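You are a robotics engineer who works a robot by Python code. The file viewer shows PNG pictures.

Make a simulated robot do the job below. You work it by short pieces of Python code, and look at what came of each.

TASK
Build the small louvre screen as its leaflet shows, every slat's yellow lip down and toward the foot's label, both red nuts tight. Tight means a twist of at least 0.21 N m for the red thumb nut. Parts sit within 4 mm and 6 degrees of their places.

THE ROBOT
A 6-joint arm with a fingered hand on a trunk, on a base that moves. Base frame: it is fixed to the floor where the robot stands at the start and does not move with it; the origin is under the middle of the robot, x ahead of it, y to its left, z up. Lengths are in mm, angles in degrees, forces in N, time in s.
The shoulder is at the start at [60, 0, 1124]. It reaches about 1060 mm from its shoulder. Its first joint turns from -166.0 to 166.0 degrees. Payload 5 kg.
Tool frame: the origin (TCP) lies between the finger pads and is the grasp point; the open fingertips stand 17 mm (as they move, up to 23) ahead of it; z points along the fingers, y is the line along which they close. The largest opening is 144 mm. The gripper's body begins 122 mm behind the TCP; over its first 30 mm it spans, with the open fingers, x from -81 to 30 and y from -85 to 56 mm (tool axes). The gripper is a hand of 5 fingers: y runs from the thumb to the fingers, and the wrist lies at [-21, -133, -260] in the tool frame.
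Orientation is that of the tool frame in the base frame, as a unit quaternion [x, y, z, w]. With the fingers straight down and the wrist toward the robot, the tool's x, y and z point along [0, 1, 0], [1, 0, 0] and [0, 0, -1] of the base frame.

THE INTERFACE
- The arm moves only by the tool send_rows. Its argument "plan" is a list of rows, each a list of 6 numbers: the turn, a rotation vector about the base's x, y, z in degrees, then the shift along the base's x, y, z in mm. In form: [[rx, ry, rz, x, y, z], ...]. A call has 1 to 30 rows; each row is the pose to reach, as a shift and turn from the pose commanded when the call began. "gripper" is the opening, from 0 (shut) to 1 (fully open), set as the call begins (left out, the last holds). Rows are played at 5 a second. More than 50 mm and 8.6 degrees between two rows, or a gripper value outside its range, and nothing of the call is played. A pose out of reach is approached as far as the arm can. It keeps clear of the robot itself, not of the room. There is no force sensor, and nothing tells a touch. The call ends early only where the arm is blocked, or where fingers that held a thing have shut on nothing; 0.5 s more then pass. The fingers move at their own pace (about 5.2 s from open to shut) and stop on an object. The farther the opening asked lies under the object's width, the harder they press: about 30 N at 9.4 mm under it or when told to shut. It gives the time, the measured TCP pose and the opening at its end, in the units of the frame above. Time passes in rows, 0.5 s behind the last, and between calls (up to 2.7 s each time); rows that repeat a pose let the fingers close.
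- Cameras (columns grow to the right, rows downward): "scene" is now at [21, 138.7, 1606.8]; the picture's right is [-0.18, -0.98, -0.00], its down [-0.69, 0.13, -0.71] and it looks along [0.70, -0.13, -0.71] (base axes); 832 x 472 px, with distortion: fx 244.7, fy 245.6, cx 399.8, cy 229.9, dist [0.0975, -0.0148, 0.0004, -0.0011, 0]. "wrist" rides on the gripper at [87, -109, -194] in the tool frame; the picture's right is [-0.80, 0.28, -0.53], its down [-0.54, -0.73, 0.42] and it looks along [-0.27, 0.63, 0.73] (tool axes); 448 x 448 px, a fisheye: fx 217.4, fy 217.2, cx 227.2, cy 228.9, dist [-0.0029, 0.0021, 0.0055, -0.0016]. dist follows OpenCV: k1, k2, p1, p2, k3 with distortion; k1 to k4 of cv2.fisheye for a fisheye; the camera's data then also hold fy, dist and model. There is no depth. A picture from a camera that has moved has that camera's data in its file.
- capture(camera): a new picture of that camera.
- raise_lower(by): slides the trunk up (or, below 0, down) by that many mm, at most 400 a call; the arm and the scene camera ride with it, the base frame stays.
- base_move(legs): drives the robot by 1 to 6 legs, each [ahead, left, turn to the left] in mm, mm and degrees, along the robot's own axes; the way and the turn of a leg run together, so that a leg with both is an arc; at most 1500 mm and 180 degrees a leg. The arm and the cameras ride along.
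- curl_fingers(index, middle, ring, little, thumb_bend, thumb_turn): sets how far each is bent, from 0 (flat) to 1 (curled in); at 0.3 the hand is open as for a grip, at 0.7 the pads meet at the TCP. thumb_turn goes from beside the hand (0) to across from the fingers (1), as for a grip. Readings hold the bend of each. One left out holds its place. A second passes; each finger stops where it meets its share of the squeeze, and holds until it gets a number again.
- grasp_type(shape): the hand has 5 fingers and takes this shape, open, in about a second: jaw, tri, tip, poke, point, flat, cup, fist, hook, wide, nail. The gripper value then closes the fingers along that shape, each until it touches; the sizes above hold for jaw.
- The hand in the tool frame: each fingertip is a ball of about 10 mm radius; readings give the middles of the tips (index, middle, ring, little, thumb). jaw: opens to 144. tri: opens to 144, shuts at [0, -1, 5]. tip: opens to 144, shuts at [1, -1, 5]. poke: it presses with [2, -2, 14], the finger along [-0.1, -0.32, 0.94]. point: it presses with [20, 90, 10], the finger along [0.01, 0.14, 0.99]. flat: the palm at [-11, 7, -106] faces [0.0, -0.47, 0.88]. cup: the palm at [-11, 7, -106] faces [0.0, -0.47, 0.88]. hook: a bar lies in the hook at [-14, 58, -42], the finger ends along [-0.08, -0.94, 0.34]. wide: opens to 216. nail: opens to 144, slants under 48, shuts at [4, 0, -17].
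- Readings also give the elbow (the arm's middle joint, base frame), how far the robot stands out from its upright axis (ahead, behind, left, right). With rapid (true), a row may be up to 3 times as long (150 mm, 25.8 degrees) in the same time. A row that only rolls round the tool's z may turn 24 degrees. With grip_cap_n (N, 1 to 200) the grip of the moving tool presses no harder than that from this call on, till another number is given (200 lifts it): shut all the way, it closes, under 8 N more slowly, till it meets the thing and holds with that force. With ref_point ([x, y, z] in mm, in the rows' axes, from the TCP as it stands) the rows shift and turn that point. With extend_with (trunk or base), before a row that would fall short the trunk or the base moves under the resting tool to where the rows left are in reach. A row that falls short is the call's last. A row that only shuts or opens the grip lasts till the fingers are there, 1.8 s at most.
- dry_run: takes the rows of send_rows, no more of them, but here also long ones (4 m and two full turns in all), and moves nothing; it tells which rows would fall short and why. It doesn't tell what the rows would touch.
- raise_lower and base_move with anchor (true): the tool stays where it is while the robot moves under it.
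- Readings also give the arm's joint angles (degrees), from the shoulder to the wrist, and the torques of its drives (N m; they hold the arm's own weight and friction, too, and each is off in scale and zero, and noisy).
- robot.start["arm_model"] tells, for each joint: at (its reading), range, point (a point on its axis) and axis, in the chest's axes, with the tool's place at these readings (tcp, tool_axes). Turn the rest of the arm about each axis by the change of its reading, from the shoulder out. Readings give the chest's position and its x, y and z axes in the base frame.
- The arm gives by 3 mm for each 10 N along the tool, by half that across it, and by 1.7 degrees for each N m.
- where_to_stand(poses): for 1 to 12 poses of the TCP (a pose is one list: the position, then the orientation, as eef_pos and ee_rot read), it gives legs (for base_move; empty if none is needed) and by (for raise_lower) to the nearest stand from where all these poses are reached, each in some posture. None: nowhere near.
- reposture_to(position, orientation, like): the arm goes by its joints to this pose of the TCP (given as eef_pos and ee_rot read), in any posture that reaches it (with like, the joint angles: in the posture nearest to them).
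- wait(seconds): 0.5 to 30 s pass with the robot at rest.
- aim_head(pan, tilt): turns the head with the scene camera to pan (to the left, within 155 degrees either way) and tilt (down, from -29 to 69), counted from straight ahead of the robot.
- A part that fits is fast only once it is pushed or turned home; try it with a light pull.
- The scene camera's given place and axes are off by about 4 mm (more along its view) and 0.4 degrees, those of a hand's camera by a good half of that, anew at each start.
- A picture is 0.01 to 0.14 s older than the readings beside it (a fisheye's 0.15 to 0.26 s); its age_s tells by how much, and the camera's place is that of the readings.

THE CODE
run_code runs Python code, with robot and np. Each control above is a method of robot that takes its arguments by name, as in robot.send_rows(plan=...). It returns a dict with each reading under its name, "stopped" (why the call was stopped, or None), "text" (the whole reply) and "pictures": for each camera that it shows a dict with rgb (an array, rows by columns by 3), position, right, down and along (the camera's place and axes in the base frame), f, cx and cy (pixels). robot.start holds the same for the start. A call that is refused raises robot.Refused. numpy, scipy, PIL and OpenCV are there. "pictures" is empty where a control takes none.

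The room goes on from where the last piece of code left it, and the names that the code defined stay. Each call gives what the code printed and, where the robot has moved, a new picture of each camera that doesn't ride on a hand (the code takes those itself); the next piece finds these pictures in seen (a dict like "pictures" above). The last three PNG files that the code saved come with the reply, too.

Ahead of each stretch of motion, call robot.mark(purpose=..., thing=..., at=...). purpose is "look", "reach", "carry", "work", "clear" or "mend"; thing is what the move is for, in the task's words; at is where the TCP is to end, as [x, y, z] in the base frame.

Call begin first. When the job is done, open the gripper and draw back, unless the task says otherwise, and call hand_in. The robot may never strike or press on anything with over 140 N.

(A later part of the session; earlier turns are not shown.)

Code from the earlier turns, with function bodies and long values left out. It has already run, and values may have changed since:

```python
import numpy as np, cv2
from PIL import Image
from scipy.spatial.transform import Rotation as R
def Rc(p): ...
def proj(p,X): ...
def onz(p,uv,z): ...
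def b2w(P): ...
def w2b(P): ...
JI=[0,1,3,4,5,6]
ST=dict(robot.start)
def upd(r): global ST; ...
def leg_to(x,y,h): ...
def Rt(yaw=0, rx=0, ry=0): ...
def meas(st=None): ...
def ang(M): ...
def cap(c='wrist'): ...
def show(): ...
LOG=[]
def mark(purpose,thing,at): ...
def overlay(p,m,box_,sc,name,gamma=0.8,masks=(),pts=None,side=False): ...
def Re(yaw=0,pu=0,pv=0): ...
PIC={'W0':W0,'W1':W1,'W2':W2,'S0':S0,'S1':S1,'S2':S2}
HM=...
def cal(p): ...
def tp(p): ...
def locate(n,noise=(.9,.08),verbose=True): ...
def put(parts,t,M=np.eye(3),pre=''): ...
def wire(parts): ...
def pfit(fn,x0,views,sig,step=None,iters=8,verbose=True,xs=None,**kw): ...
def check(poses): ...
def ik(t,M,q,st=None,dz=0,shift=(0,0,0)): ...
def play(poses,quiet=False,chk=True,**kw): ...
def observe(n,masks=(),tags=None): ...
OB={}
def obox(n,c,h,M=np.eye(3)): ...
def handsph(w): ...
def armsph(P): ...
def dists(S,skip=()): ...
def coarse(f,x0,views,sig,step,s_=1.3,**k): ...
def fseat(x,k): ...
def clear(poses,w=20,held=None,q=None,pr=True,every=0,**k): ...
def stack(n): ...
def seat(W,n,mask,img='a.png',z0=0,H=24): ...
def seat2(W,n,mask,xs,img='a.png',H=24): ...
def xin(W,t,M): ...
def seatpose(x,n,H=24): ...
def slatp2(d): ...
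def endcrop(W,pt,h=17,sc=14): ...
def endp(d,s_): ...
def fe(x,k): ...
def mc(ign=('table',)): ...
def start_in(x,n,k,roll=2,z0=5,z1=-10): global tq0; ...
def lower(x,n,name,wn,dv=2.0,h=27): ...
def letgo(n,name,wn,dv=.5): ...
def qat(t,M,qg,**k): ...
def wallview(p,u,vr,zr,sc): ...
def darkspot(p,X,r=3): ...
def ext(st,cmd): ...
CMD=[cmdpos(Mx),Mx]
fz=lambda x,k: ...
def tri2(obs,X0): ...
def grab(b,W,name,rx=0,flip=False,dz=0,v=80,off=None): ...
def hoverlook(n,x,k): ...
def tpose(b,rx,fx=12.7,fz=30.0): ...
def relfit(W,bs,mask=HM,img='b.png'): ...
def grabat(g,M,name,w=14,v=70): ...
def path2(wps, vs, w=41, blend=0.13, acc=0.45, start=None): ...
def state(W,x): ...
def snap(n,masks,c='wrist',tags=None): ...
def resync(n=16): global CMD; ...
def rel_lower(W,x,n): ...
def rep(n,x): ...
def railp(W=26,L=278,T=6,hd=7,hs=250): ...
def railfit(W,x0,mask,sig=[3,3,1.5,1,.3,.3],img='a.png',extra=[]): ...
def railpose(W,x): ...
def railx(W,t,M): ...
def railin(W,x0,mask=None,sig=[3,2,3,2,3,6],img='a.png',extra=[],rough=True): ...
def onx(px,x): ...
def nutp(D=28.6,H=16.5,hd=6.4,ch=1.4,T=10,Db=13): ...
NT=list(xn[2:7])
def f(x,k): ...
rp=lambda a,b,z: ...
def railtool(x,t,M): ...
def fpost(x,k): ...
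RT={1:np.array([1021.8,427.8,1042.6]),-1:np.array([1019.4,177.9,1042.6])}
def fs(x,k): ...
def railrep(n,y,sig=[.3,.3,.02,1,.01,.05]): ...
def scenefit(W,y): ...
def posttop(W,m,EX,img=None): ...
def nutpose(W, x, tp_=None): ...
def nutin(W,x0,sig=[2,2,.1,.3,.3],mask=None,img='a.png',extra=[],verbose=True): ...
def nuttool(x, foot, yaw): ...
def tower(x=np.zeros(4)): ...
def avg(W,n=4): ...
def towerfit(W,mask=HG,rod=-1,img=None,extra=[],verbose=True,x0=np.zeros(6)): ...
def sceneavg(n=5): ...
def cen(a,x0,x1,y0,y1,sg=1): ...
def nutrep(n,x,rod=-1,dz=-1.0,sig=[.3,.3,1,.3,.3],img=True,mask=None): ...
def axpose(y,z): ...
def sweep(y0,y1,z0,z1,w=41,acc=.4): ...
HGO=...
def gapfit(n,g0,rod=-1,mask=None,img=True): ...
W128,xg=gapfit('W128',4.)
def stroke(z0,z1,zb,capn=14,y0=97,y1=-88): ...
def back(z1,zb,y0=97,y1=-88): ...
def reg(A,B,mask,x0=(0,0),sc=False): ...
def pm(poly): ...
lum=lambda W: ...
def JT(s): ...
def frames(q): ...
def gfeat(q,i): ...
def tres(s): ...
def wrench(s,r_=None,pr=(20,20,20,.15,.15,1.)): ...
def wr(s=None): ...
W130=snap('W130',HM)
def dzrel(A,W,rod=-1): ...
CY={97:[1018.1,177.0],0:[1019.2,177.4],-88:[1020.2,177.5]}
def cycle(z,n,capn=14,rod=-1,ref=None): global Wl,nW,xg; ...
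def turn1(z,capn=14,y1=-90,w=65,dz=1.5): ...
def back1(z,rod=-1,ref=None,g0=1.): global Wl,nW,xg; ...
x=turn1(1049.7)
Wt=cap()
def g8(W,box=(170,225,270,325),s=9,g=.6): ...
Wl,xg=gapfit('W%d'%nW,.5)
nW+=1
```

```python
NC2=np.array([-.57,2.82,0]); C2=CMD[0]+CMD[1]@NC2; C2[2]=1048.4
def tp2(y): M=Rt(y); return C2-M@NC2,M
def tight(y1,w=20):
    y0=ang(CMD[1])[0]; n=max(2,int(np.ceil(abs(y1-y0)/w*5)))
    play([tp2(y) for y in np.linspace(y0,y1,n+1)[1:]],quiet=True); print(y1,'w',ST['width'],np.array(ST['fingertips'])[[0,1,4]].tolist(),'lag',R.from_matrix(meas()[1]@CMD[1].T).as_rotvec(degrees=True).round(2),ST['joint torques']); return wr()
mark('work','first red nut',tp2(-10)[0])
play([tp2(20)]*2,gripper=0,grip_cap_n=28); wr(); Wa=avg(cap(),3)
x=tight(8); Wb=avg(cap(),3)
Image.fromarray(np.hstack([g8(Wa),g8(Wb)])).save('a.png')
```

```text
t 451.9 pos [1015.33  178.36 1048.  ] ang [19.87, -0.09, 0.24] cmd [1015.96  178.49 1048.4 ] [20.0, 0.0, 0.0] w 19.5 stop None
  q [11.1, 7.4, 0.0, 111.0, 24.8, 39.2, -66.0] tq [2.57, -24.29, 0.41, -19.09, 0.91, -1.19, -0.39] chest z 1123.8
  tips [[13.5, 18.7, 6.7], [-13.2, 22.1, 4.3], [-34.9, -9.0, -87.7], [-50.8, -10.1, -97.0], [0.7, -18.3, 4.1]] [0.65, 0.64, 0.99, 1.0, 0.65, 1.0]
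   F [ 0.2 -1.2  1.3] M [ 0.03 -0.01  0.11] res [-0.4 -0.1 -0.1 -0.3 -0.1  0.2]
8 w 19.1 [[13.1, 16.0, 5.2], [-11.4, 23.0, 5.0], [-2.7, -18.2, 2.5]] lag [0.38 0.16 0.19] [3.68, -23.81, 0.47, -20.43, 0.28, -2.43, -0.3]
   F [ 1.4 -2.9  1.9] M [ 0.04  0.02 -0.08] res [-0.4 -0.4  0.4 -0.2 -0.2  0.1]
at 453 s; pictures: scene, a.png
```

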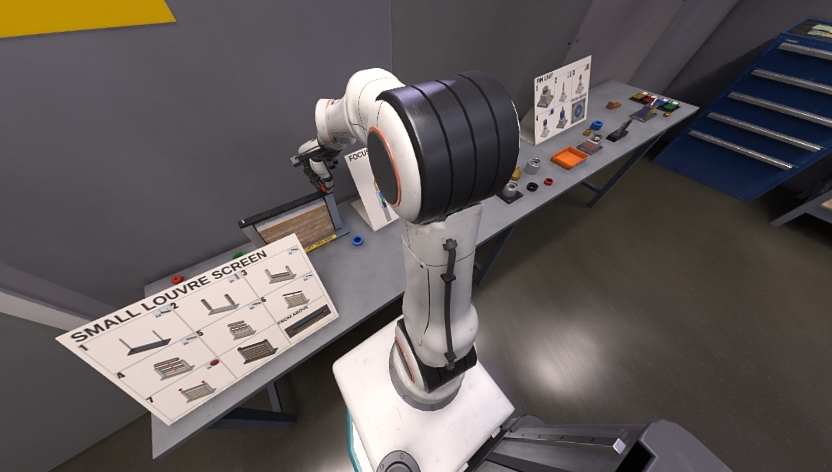

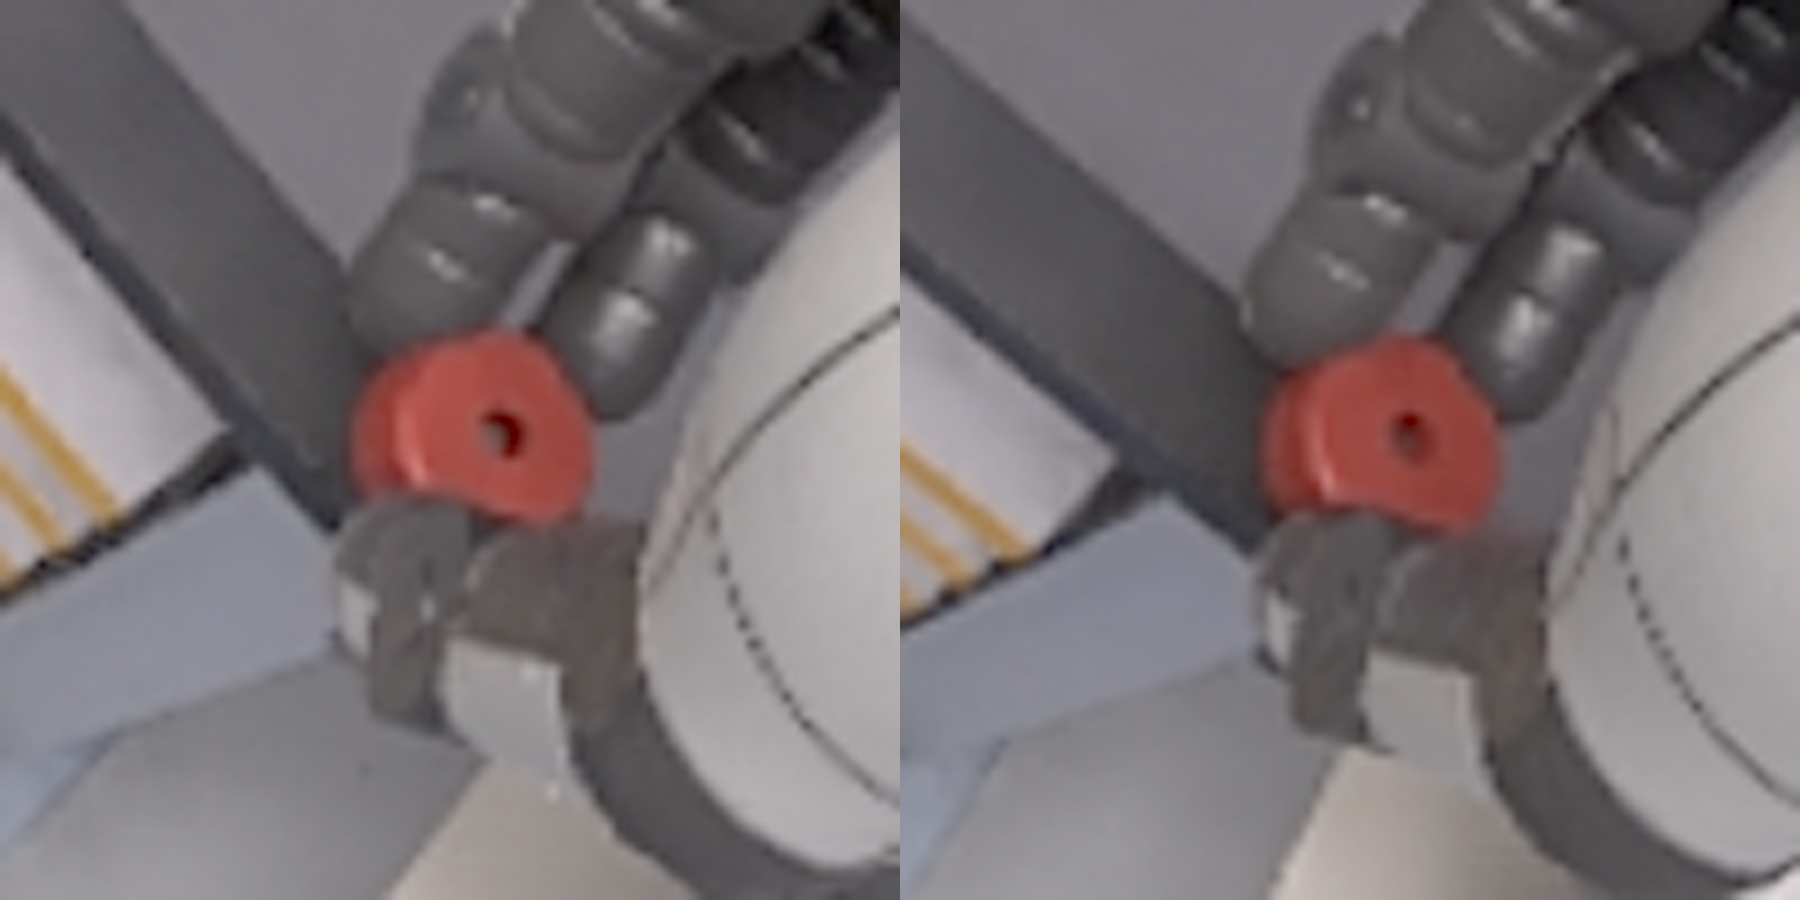

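```python
x=tight(-8); Wc=avg(cap(),3)
Image.fromarray(np.hstack([g8(Wb),g8(Wc)])).save('a.png')
```

```text
-8 w 16.3 [[14.1, 16.6, 4.7], [-13.2, 22.5, 5.2], [-5.2, -17.4, 2.4]] lag [0.32 0.02 0.67] [4.23, -23.26, 0.04, -19.28, -0.53, -2.51, -0.07]
   F [ 0.7 -3.4  0.9] M [ 0.02 -0.03 -0.4 ] res [-0.2  0.5 -0.6 -0.3  0.3  0. ]
at 454 s; pictures: scene, a.png
```

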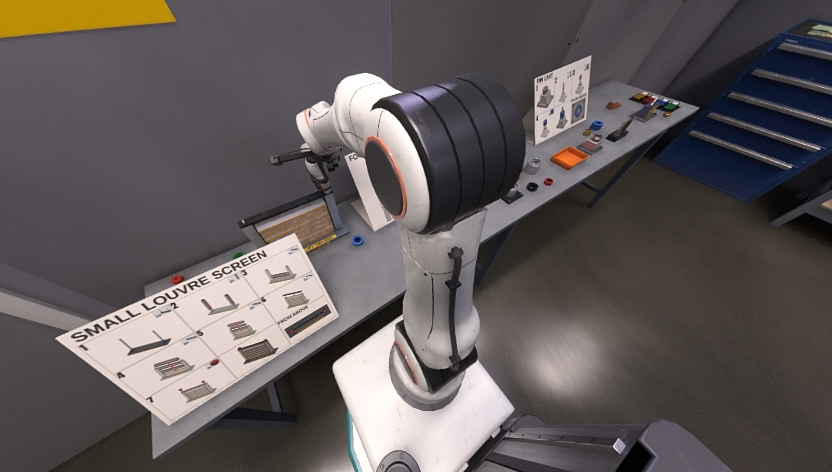

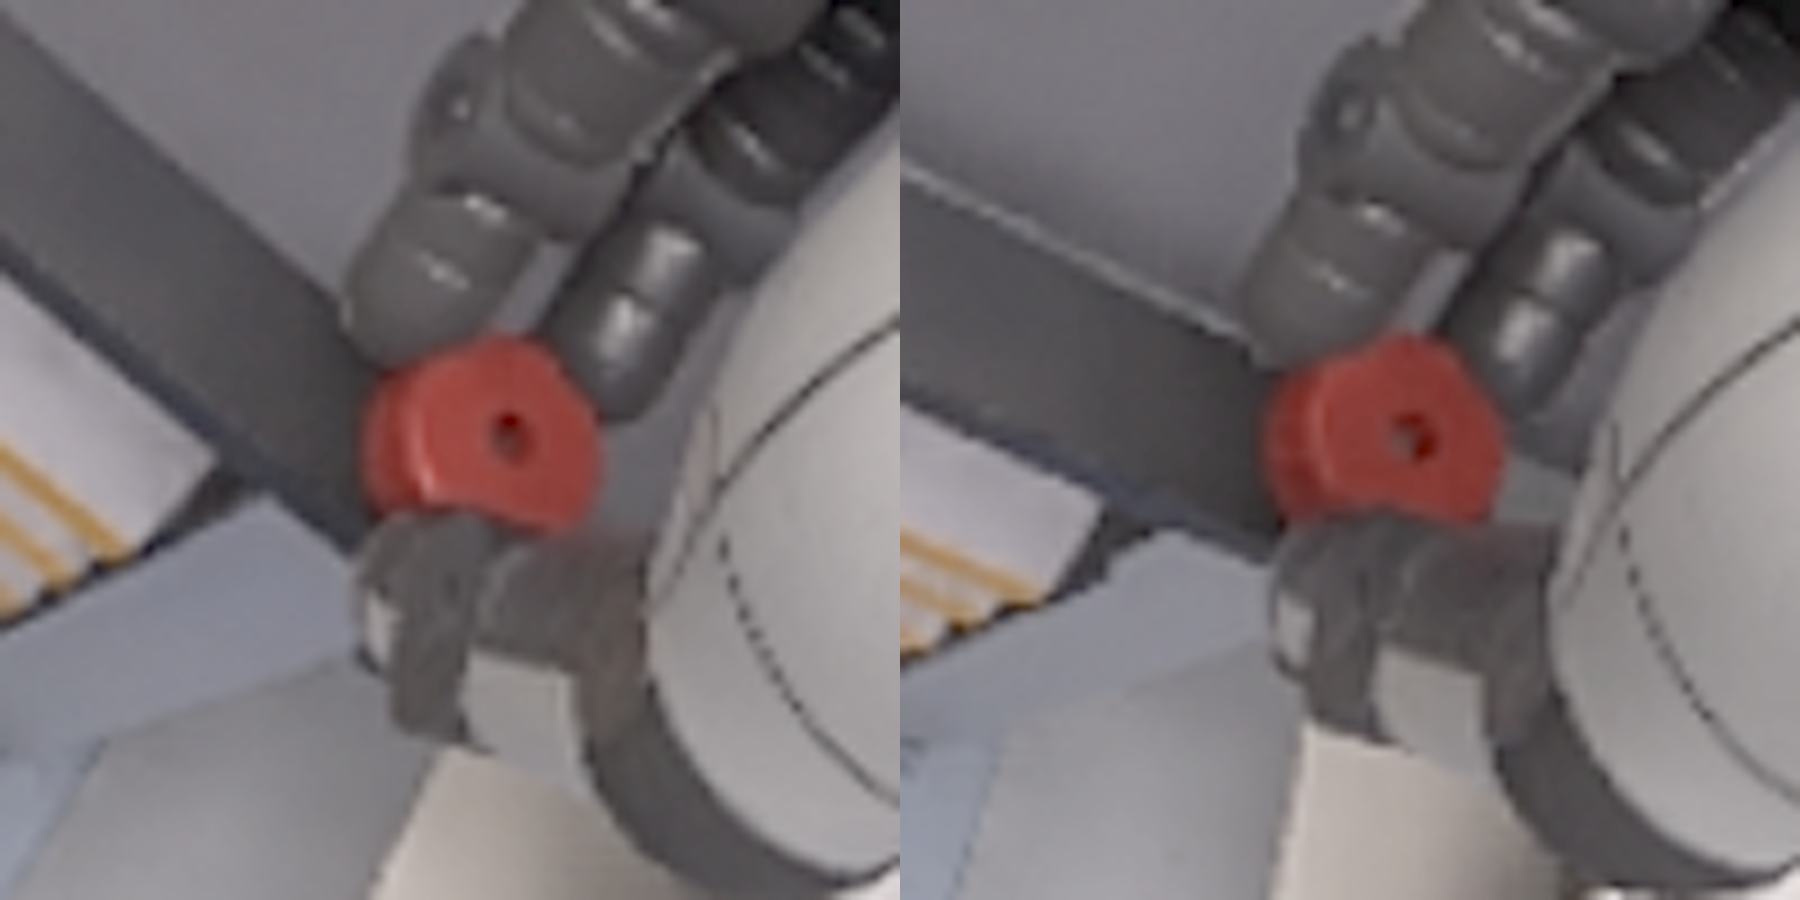

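```python
for k in ['louvre','louvrestrut15','louvrestrut85','wall','nut2','green','copper','rail']: print(k,OB[k][0].round(),OB[k][1].round(),R.from_matrix(OB[k][2]).as_euler('zyx',degrees=True).round(1))
N2=np.array([1107.5,689.8,837.6]); OBn2=OB.pop('nut2',None) or OBn2
obox('nut1',[1018.5,177.5,1038],[15,15,10])
def n2pose(yaw,rx,ry,dz=0):
    M=Rt(yaw,rx,ry); return N2+[0,0,-5+dz]-M@np.array([-1.5,2.4,7.]),M
Hs=handsph(38); Hs[-1,3]=14
print('pose: hand extents (fingers/palm, camera), lowest z')
for yaw in(-50,-60,-70,-80,-90,-100,70,90,110):
    for tl in(0,5,10,15,20):
        M=R.from_euler('y',-tl,degrees=True).as_matrix()@Rt(yaw); t=N2+[0,0,-5]-M@np.array([-1.5,2.4,7.]); S=Hs[:,:3]@M.T+t; e=S[:,0]+Hs[:,3]; cm=Hs[:,0]>45
        print((yaw,tl),int(1153.6-e[~cm].max()),int(1153.6-e[cm].max()),end=' | ')
    print()
```

```text
louvre [778. 535. 955.] [212. 151.   2.] [ 90.7  59.9 179.2]
louvrestrut15 [835. 683. 880.] [60.  3. 60.] [ 0.  0. -0.]
louvrestrut85 [833. 387. 880.] [60.  3. 60.] [ 0.  0. -0.]
wall [1250.    0. 1200.] [ 100. 3000. 1200.] [-0.3  0.  -0. ]
nut2 [1108.  690.  828.] [14. 14.  9.] [ 0.  0. -0.]
green [1086.  516.  828.] [22. 22.  9.] [ 0.  0. -0.]
copper [943. 621. 826.] [10. 10.  7.] [ 0.  0. -0.]
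rail [1021.  303. 1024.] [ 13. 140.   5.] [ 0.  0. -0.]
pose: hand extents (fingers/palm, camera), lowest z
(-50, 0) -23 36 | (-50, 5) -20 54 | (-50, 10) -16 72 | (-50, 15) -11 90 | (-50, 20) -6 108 | 
(-60, 0) -15 9 | (-60, 5) -12 28 | (-60, 10) -8 46 | (-60, 15) -3 64 | (-60, 20) 0 83 | 
(-70, 0) -5 -16 | (-70, 5) -2 2 | (-70, 10) 1 20 | (-70, 15) 5 39 | (-70, 20) 9 58 | 
(-80, 0) 4 -41 | (-80, 5) 8 -22 | (-80, 10) 12 -3 | (-80, 15) 16 16 | (-80, 20) 18 35 | 
(-90, 0) -9 -63 | (-90, 5) 8 -44 | (-90, 10) 23 -25 | (-90, 15) 23 -5 | (-90, 20) 23 14 | 
(-100, 0) -25 -82 | (-100, 5) -7 -64 | (-100, 10) 10 -44 | (-100, 15) 26 -24 | (-100, 20) 28 -3 | 
(70, 0) -42 113 | (70, 5) -34 131 | (70, 10) -24 148 | (70, 15) -16 164 | (70, 20) -10 179 | 
(90, 0) -33 81 | (90, 5) -26 99 | (90, 10) -21 116 | (90, 15) -16 133 | (90, 20) -10 148 | 
(110, 0) -41 43 | (110, 5) -23 61 | (110, 10) -14 79 | (110, 15) -8 96 | (110, 20) -3 113 |
at 454 s; pictures: none, as the robot has not moved
```

```python
for s,c in LOG[-5:]: print(np.round(ang(c[1])),s['width'],ext(s,c))
print(w2b(ST['chest position']),w2b(np.r_[ST['robot x, y, heading'][:2],0]))
def n2pose(yaw,tl,tv=0,off=(0,0,0)):
    M=R.from_euler('yx',[-tl,tv],degrees=True).as_matrix()@Rt(yaw); return N2+[0,0,-5]+off-M@np.array([-1.5,2.4,7.]),M
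qg=np.array([-30,40,0,90,-65,92,70.])
for us,vs in((380,430),(380,480),(375,520),(370,560),(340,620)):
  for dz in(0,50):
    sh=(us-383,vs-204,0); out=[]
    for yaw,tl in((-72,10),(-78,13),(-82,16)):
        q=clear([n2pose(yaw,tl)],38,q=qg,pr=False,shift=sh,dz=dz); _,_,P=ik(*n2pose(yaw,tl),q,shift=sh,dz=dz)
        out.append((q[JI].round().astype(int).tolist(),int(dists(armsph(P))['louvre'])))
    print(us,vs,dz,out)
    print('     rod',[qat(np.r_[RT[1][:2],1050],Rt(y),g,shift=sh,dz=dz) for y,g in((97,[14,33,0,73,0,108,-152]),(0,[0,7,0,110,0,35,-20]),(-90,[-11,23,0,89,-65,93,85]))])
```

```text
[-90.   0.   0.] 15.0 (np.float64(1130.4), np.float64(1141.5), np.float64(1058.9))
[20.  0.  0.] 36.6 (np.float64(1103.4), np.float64(1097.6), np.float64(979.5))
[20.  0.  0.] 19.5 (np.float64(1099.4), np.float64(1093.4), np.float64(979.6))
[8. 0. 0.] 19.1 (np.float64(1098.4), np.float64(1092.8), np.float64(970.5))
[-8.  0.  0.] 16.3 (np.float64(1094.5), np.float64(1092.9), np.float64(964.9))
[ 381.47  204.5  1122.9 ] [383.52 203.81   0.  ]
380 430 0 [([-35, 57, 67, -68, 80, 109], 38), ([-35, 58, 66, -68, 83, 114], 36), ([-35, 58, 66, -68, 83, 120], 33)]
     rod [([12.0, 34.0, 73.0, 1.0, 106.0, -149.0], np.float64(0.0)), ([3.0, 5.0, 113.0, -2.0, 28.0, -14.0], np.float64(0.0)), ([-13.0, 24.0, 88.0, -65.0, 96.0, 85.0], np.float64(0.0))]
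380 430 50 [([-35, 62, 66, -68, 77, 112], 46), ([-35, 63, 64, -68, 80, 118], 44), ([-35, 63, 65, -68, 80, 124], 40)]
     rod [([12.0, 36.0, 76.0, 5.0, 99.0, -149.0], np.float64(0.0)), ([3.0, 9.0, 116.0, 1.0, 20.0, -14.0], np.float64(0.0)), ([-13.0, 27.0, 91.0, -64.0, 89.0, 91.0], np.float64(0.0))]
380 480 0 [([-31, 53, 75, -68, 74, 112], 45), ([-31, 53, 74, -68, 77, 117], 44), ([-32, 53, 75, -69, 77, 123], 41)]
     rod [([16.0, 36.0, 69.0, -2.0, 111.0, -154.0], np.float64(0.0)), ([9.0, 6.0, 112.0, 6.0, 30.0, -27.0], np.float64(0.0)), ([-8.0, 23.0, 90.0, -65.0, 91.0, 83.0], np.float64(0.0))]
380 480 50 [([-31, 58, 74, -69, 71, 116], 53), ([-31, 58, 73, -69, 73, 121], 52), ([-32, 59, 73, -69, 74, 127], 48)]
     rod [([16.0, 39.0, 73.0, 1.0, 104.0, -154.0], np.float64(0.0)), ([9.0, 10.0, 115.0, 12.0, 22.0, -30.0], np.float64(0.0)), ([-8.0, 26.0, 93.0, -63.0, 85.0, 89.0], np.float64(0.0))]
375 520 0 [([-28, 50, 79, -69, 70, 113], 49), ([-28, 51, 79, -69, 73, 118], 48), ([-28, 51, 79, -69, 73, 124], 45)]
     rod [([19.0, 40.0, 64.0, -6.0, 116.0, -158.0], np.float64(0.0)), ([14.0, 8.0, 110.0, 11.0, 32.0, -36.0], np.float64(0.0)), ([-4.0, 23.0, 90.0, -64.0, 88.0, 81.0], np.float64(0.0))]
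375 520 50 [([-28, 56, 78, -69, 67, 117], 57), ([-28, 56, 77, -69, 69, 123], 56), ([-28, 56, 78, -70, 70, 128], 53)]
     rod [([19.0, 42.0, 68.0, -2.0, 108.0, -157.0], np.float64(0.0)), ([14.0, 12.0, 113.0, 19.0, 24.0, -41.0], np.float64(0.0)), ([-4.0, 26.0, 93.0, -63.0, 82.0, 88.0], np.float64(0.0))]
370 560 0 [([-24, 49, 83, -69, 67, 113], 52), ([-25, 49, 82, -70, 69, 119], 51), ([-25, 49, 83, -70, 69, 125], 49)]
     rod [([22.0, 44.0, 57.0, -10.0, 121.0, -162.0], np.float64(0.0)), ([18.0, 11.0, 107.0, 15.0, 34.0, -44.0], np.float64(0.0)), ([-0.0, 24.0, 89.0, -64.0, 86.0, 79.0], np.float64(0.0))]
370 560 50 [([-24, 54, 81, -71, 64, 118], 61), ([-25, 55, 81, -71, 66, 124], 60), ([-25, 55, 81, -71, 66, 129], 57)]
     rod [([22.0, 46.0, 61.0, -6.0, 114.0, -161.0], np.float64(0.0)), ([18.0, 14.0, 110.0, 23.0, 27.0, -49.0], np.float64(0.0)), ([-0.0, 27.0, 92.0, -63.0, 80.0, 85.0], np.float64(0.0))]
340 620 0 [([-18, 50, 81, -70, 63, 110], 51), ([-19, 50, 80, -70, 65, 116], 51), ([-19, 50, 81, -71, 65, 122], 49)]
     rod [([26.0, 60.0, 29.0, -23.0, 142.0, -172.0], np.float64(0.0)), ([23.0, 18.0, 97.0, 16.0, 39.0, -52.0], np.float64(0.0)), ([5.0, 29.0, 81.0, -63.0, 84.0, 74.0], np.float64(0.0))]
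340 620 50 [([-18, 55, 79, -71, 60, 115], 60), ([-19, 55, 79, -71, 62, 121], 59), ([-19, 55, 80, -72, 63, 127], 57)]
     rod [([26.0, 59.0, 38.0, -16.0, 130.0, -168.0], np.float64(0.0)), ([23.0, 21.0, 100.0, 23.0, 32.0, -56.0], np.float64(0.0)), ([5.0, 32.0, 84.0, -63.0, 78.0, 80.0], np.float64(0.0))]
at 454 s; pictures: none, as the robot has not moved
```

```python
t0_,M0_=CMD[0].copy(),CMD[1].copy()
ps=[(t0_,M0_)]*3+path2([(t0_+[0,0,30],M0_),(t0_+[0,10,62],Rt(-16))],[90,130])
clear(ps[5:],38)
mark('clear','first red nut',ps[-1][0])
play(ps,gripper=38/144)
Wl=snap('W%d'%nW,HM); nW+=1; avg(Wl,3)
Image.fromarray(g8(Wl,(0,0,448,448),2)).save('b.png'); Image.fromarray(g8(Wl,(150,240,250,340),9)).save('a.png')
for dv in(0,60,120,180,250):
    clear([(CMD[0]+[0,dv,0],CMD[1])],38,shift=(0,dv,0),pr=False); print(dv,clear.best)
```

```text
4 rows;  clear {('hand', 'rodR'): (26, 0), ('hand', 'rail'): (32, 0), ('hand', 'nut1'): (14, 0)} 
  qmin [ -0.47   0.48 109.81 -27.2   32.49   1.35] qmax [  3.04   2.15 113.01 -14.57  40.54  16.38] qend [ -0.47   0.48 109.81 -27.2   40.54  16.38] maxstep [1.56 1.01 1.54 6.12 3.76 7.16]
t 457.3 pos [1018.26  189.09 1111.  ] ang [-16.08, -0.16, 0.04] cmd [1016.09  189.88 1110.4 ] [-16.0, 0.0, 0.0] w 39.0 stop None
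  q [-0.7, 0.5, 0.0, 110.0, -27.8, 40.3, 17.3] tq [2.12, -20.92, 0.4, -19.17, -0.78, -2.0, -0.28] chest z 1122.9
  tips [[12.9, 29.1, 5.4], [-12.7, 29.2, 6.3], [-34.4, -10.6, -79.5], [-50.9, -12.5, -88.0], [-1.4, -30.1, 4.2]] [0.59, 0.59, 0.95, 0.96, 0.59, 1.0]
{'o': 6, 'f': 2, 't': 1, 'h': 3, 'c': 1, 's': 14, 'k': 1}
W138 28 dx [0.09, 0.79, 1.86, 0.12, -0.15, -0.22] med 0.093
0 {}
60 {}
120 {}
180 {}
250 {}
at 457 s; pictures: scene, b.png, a.png
```

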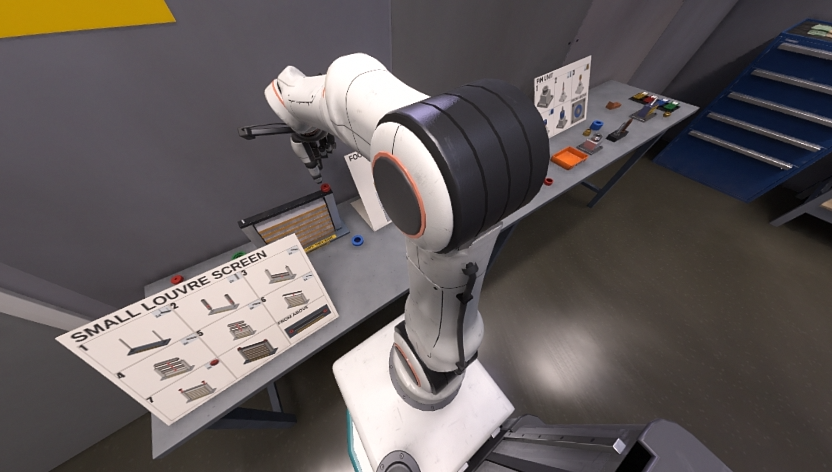

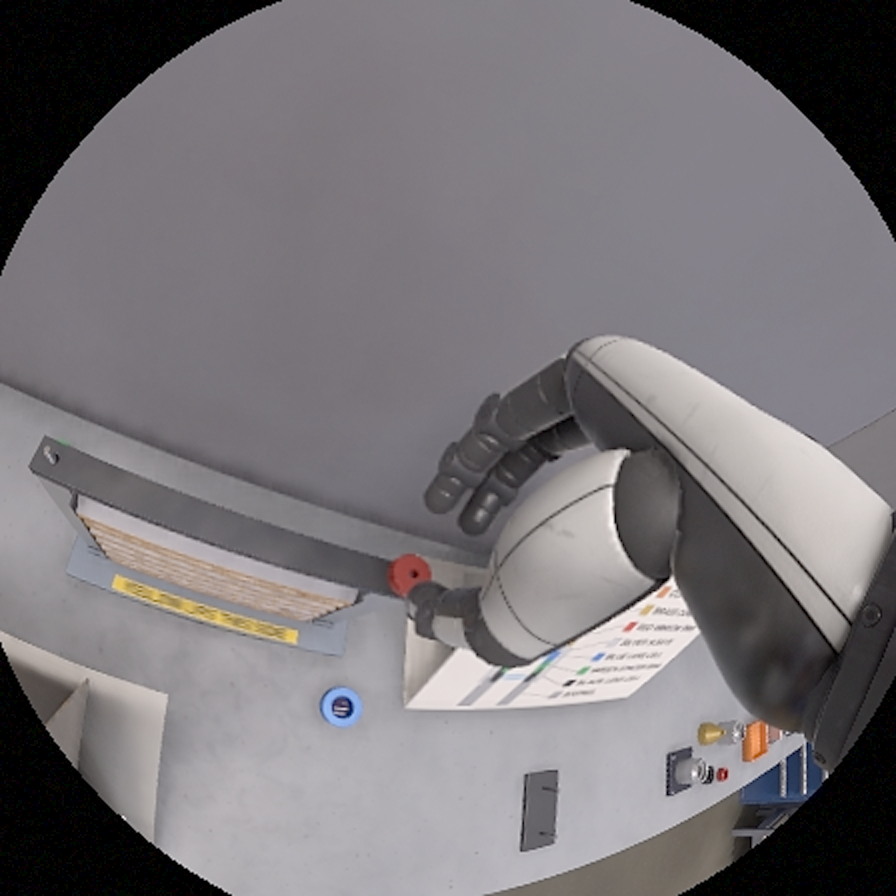

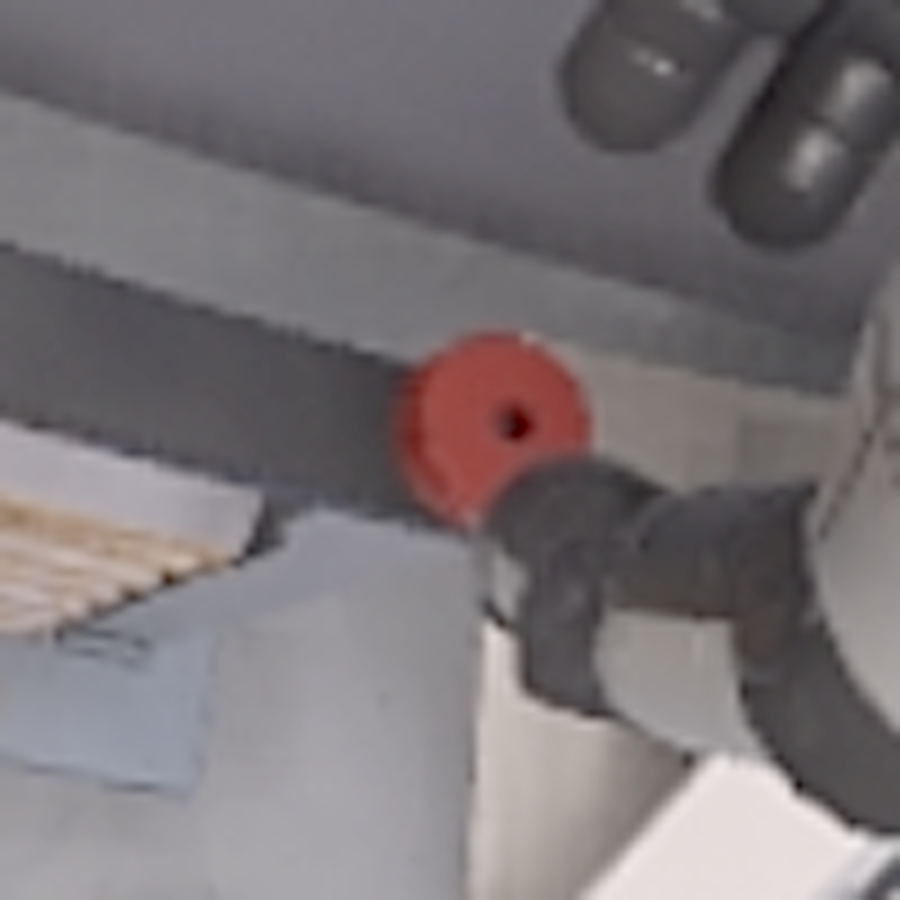

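```python
print(towerfit(Wl,mask=HGO,rod=1,img='a.png'))
print(towerfit(PIC['W137'],mask=HGO,rod=1))
S_before=np.mean([cap('scene')['rgb'] for i in range(4)],0).round().astype(np.uint8)
p_=b2w(np.array([384.,455,0.])); leg=leg_to(p_[0],p_[1],-15.3); print(leg)
mark('reach','second red nut',CMD[0]+[0,251,0])
r=upd(robot.base_move(legs=[leg])); print(r['stopped'],ST['robot x, y, heading'],w2b(ST['chest position'])); resync(); show()
```

```text
pfit [0.93, -1.35, 0.18, -0.15, 0.48, 0.07] 
  sd [0.02, 0.05, 0.06, 0.01, 0.02, 0.01] cost [0.483] it 9
[ 0.93 -1.35  0.18 -0.15  0.48  0.07]
pfit [-0.18, -0.02, 0.06, 0.0, 0.22, -0.11] 
  sd [0.02, 0.03, 0.02, 0.01, 0.01, 0.01] cost [0.486] it 7
[-0.18 -0.02  0.06  0.    0.22 -0.11]
[-0.8343171350037765, 251.19249429701736, 0.0]
None [488.7, 350.1, -15.6] [ 382.42  469.47 1123.4 ]
CMD [1017.53  453.68 1109.84] [-15.82, -0.24, -0.27] meas [1017.22  455.7  1108.9 ]
t 459.0 pos [1017.22  455.7  1108.9 ] ang [-15.82, -0.24, -0.27] cmd [1017.53  453.68 1109.84] [-15.82, -0.24, -0.27] w 39.0 stop None
  q [-0.6, 0.4, 0.0, 110.1, -28.0, 40.2, 17.2] tq [3.5, -21.03, 0.37, -19.45, -1.03, -1.95, -0.23] chest z 1123.4
  tips [[12.9, 29.1, 5.4], [-12.7, 29.2, 6.3], [-34.4, -10.6, -79.5], [-50.9, -12.5, -88.0], [-1.4, -30.1, 4.2]] [0.59, 0.59, 0.95, 0.96, 0.59, 1.0]
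at 459 s; pictures: scene, a.png
```

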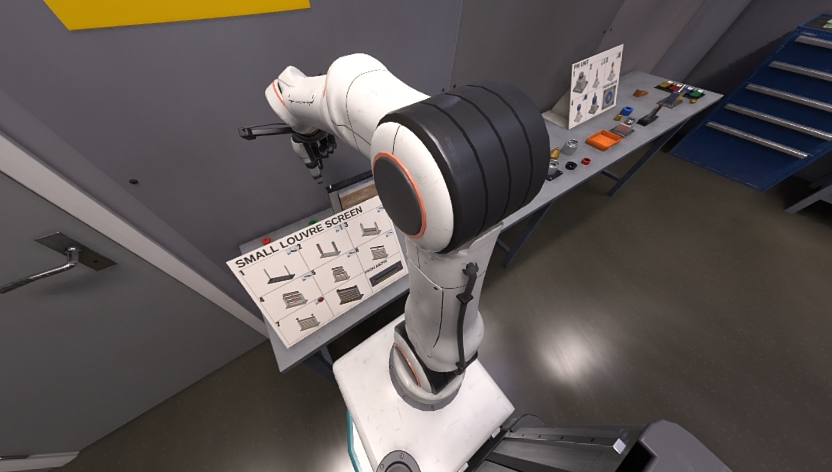

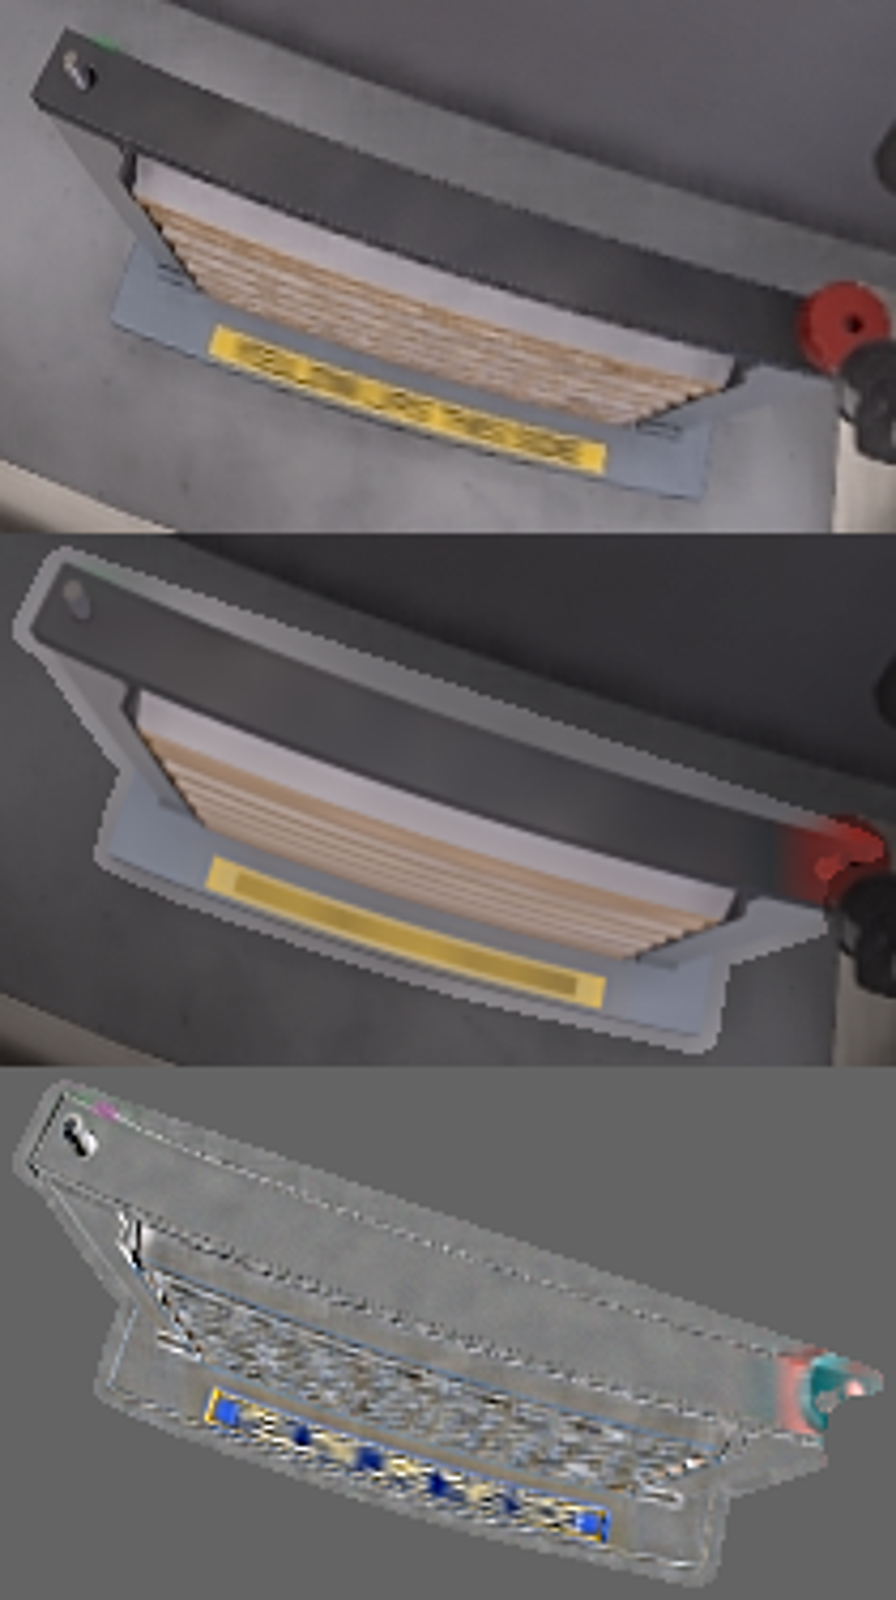

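```python
W139=snap('W%d'%nW,HM); nW+=1; avg(W139,3)
def nutfit(Ws,x0,img='a.png',sig=[3,3,1],mask=None):
    f=lambda x,k: put(nutp(*NT),np.array(x[:3]),Re(0),'N'); vw=[(cal(W),mask or HGO) for W in Ws]
    x=coarse(f,x0,vw,sig,[.3]*3,iters=6); x=pfit(f,x0,vw,sig,xs=x,iters=10)
    c=proj(cal(Ws[-1]),x[:3]+[0,0,10]).round().astype(int)
    if img: overlay(cal(Ws[-1]),wire(f(x,0)),(c[0]-35,c[1]-35,c[0]+35,c[1]+35),12,img,gamma=.7,side=True)
    return x
print(proj(cal(W139),N2))
Image.fromarray(g8(W139,(0,0,448,448),2,.8)).save('b.png')
xn2=nutfit([W139],np.r_[N2[:2],820],sig=[3,3,.3])
tH,MH=n2pose(-78,13,off=(-14,0,45))
ps=path2([([1022,560,1105],Rt(-45)),([1060,672,985],n2pose(-74,10)[1]),(tH,MH)],[200,220,170],blend=.35)
clear(ps,38,every=3); print(check(ps))
```

```text
{'h': 1, 's': 1}
W139 2 dx [-0.17, -1.52, -1.58, 0.07, 0.03, -0.16] med 0.084
[ 65.5  233.66]
pfit [1107.15, 700.19, 819.74] 
  sd [0.1, 0.1, 0.2] cost [0.486] it 7
0 [1017.8   460.11 1109.55] [-17.59  -0.23  -0.25] [ -1.46   0.67 109.87 -30.39  41.11  20.92] elbow [ 485.75  472.97 1476.79] wrist [ 883.53  481.49 1369.2 ]
3 [1022.33  537.66 1101.65] [-38.8   -0.29   0.27] [-16.26   6.98 103.68 -54.8   61.22  57.99] elbow [ 521.15  494.66 1469.79] wrist [ 903.22  604.47 1360.99]
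6 [1043.93  624.57 1035.75] [-61.79  -2.19   5.38] [-27.75  22.53  93.75 -65.49  77.11  89.  ] elbow [ 594.68  551.31 1434.93] wrist [ 936.04  729.05 1287.44]
9 [1073.88  680.06  942.65] [-75.79  -2.75  10.89] [-32.4   39.39  82.44 -67.7   81.98 108.48] elbow [ 657.97  607.43 1371.46] wrist [ 970.22  803.61 1187.37]
12 [1092.87  692.46  884.64] [-78.3   -2.68  12.73] [-32.73  47.7   77.39 -67.97  79.82 115.06] elbow [ 685.17  626.44 1331.95] wrist [ 986.95  818.43 1127.15]
13 rows;  clear {('hand', 'wall'): (18, 12)} 
  qmin [-32.73   0.67  77.39 -67.97  41.11  20.92] qmax [ -1.46  47.7  109.87 -30.39  81.98 115.06] qend [-32.73  47.7   77.39 -67.97  79.82 115.06] maxstep [ 5.67  6.18  4.15  9.41  8.08 13.88]
True
at 459 s; pictures: scene, b.png, a.png
```

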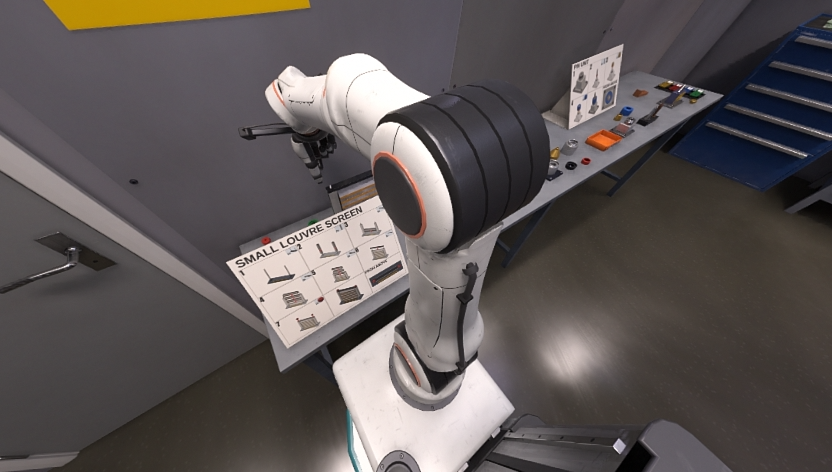

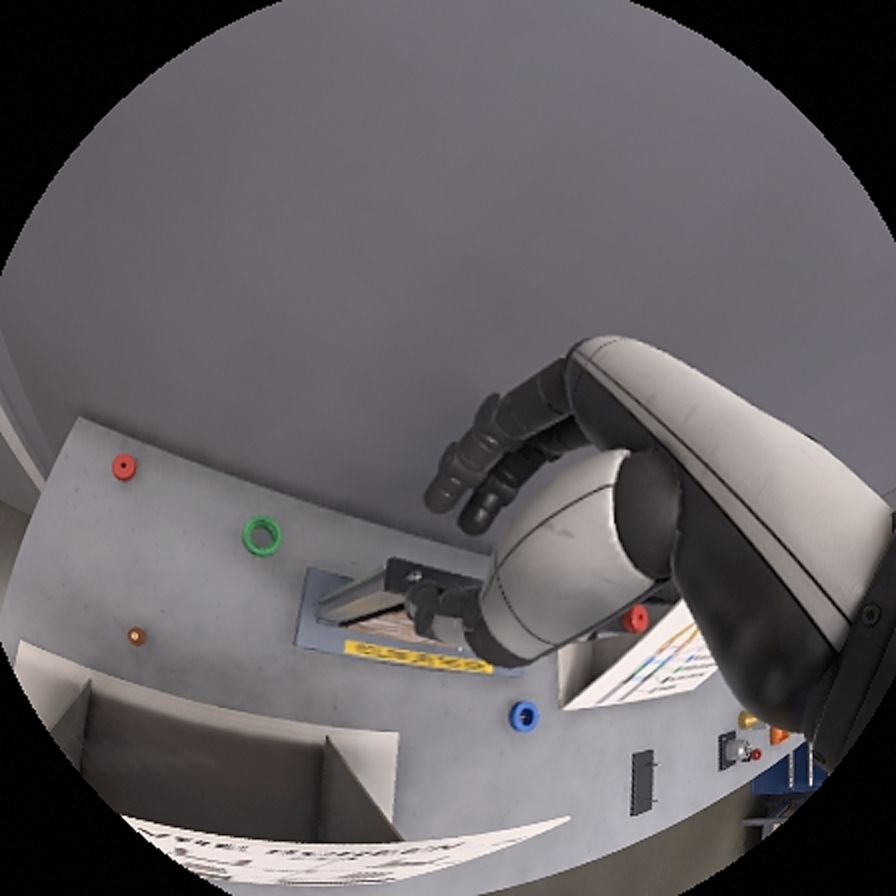

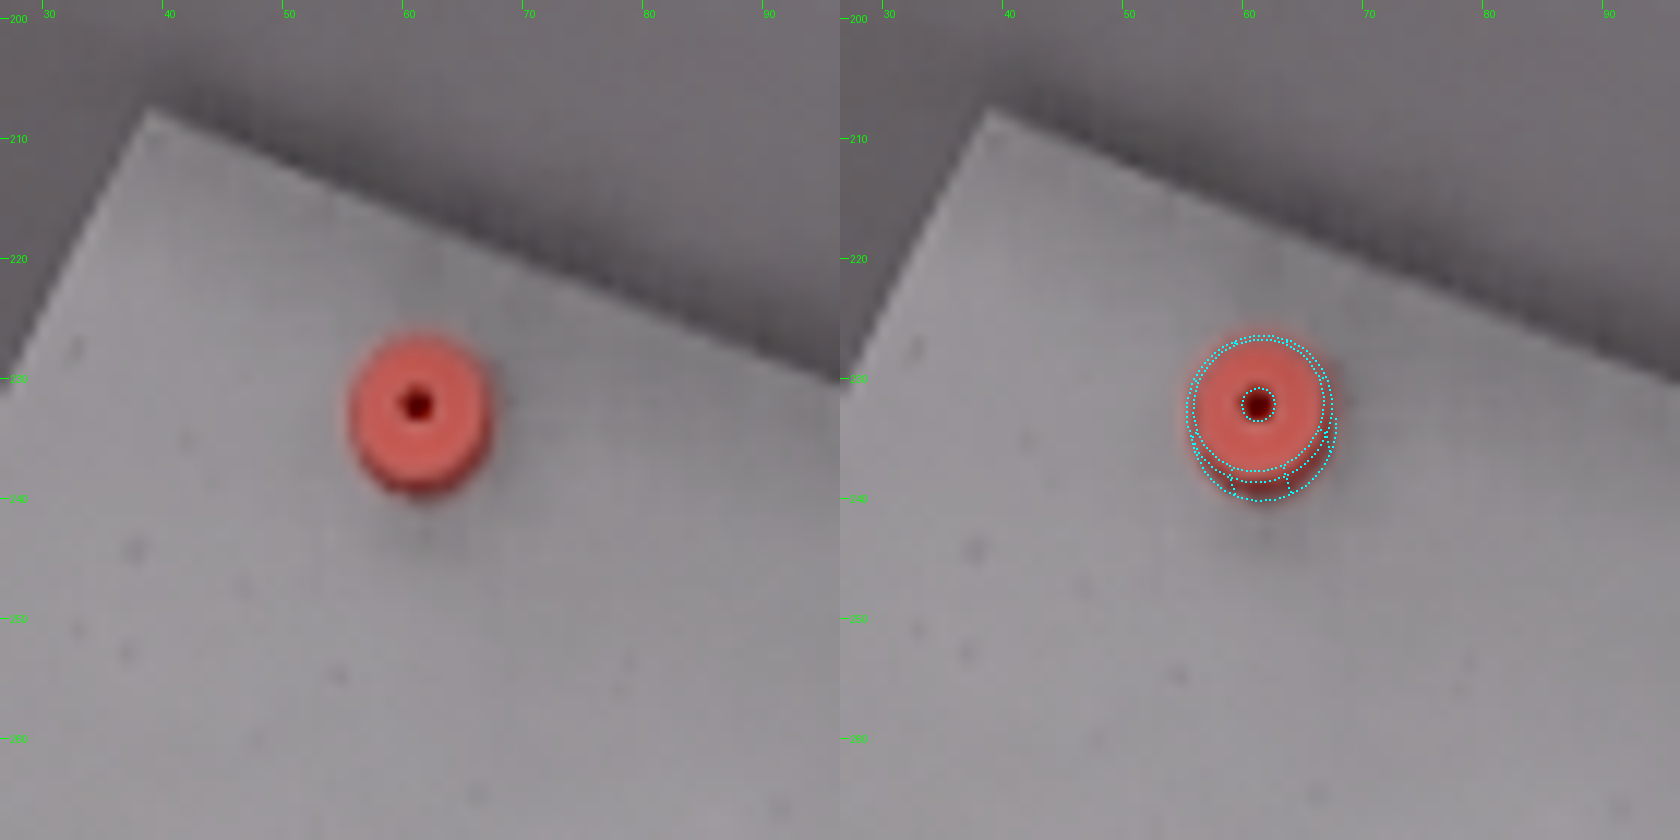

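```python
print(onz(cal(W139),(261.5,358),835),onz(cal(W139),(131,268),835),onz(cal(W139),(68,318),830))
print(onz(cal(PIC['W138']),(170.5,353.5),835))
```

```text
[919.64 156.56 835.  ] [1084.65  525.59  835.  ] [942.69 630.78 830.  ]
[917.88 145.   835.  ]
at 459 s; pictures: none, as the robot has not moved
```

```python
n_='W139'; W139['dx']=np.r_[Rc(W139).T@[0,-10.5,0],0,0,0]
for it in range(3):
    print(observe(n_,HM)); locate(n_,noise=(10.,.4))
dd=tp(W139)[0]-CMD[0]; print('pic-cmd',dd,'pic-read',tp(W139)[0]-meas()[0],R.from_matrix(tp(W139)[1]@CMD[1].T).as_rotvec(degrees=True))
W=PIC['W138']; print('before',tp(W)[0]-W['cmd'][0],R.from_matrix(tp(W)[1]@W['cmd'][1].T).as_rotvec(degrees=True))
W=PIC['W137']; print('before',tp(W)[0]-W['cmd'][0],R.from_matrix(tp(W)[1]@W['cmd'][1].T).as_rotvec(degrees=True))
xn2=nutfit([W139],np.r_[N2[:2],820],sig=[3,3,.3])
```

```text
{'o': 2, 'l': 2, 'f': 1, 't': 1, 'h': 2, 'c': 1, 's': 11, 'k': 2}
W139 22 dx [7.56, 2.32, 4.3, -0.07, 0.08, -0.01] med 0.12
{'o': 2, 'l': 9, 'f': 1, 't': 1, 'h': 2, 'c': 1, 's': 10, 'k': 2}
W139 28 dx [8.41, 2.08, 4.77, -0.11, -0.01, -0.0] med 0.145
{'o': 2, 'l': 10, 'f': 1, 't': 1, 'h': 2, 'c': 1, 's': 11, 'k': 2}
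W139 30 dx [8.63, 2.01, 4.81, -0.11, -0.03, 0.0] med 0.15
pic-cmd [-0.03 -8.56  0.08] pic-read [  0.29 -10.59   1.02] [-0.01  0.06 -0.02]
before [ 0.81 -0.81 -1.4 ] [-0.04 -0.11  0.13]
before [-0.37 -1.14  0.46] [-0.32 -0.19 -1.04]
pfit [1107.12, 689.02, 819.68] 
  sd [0.11, 0.09, 0.2] cost [0.466] it 8
at 459 s; pictures: a.png
```

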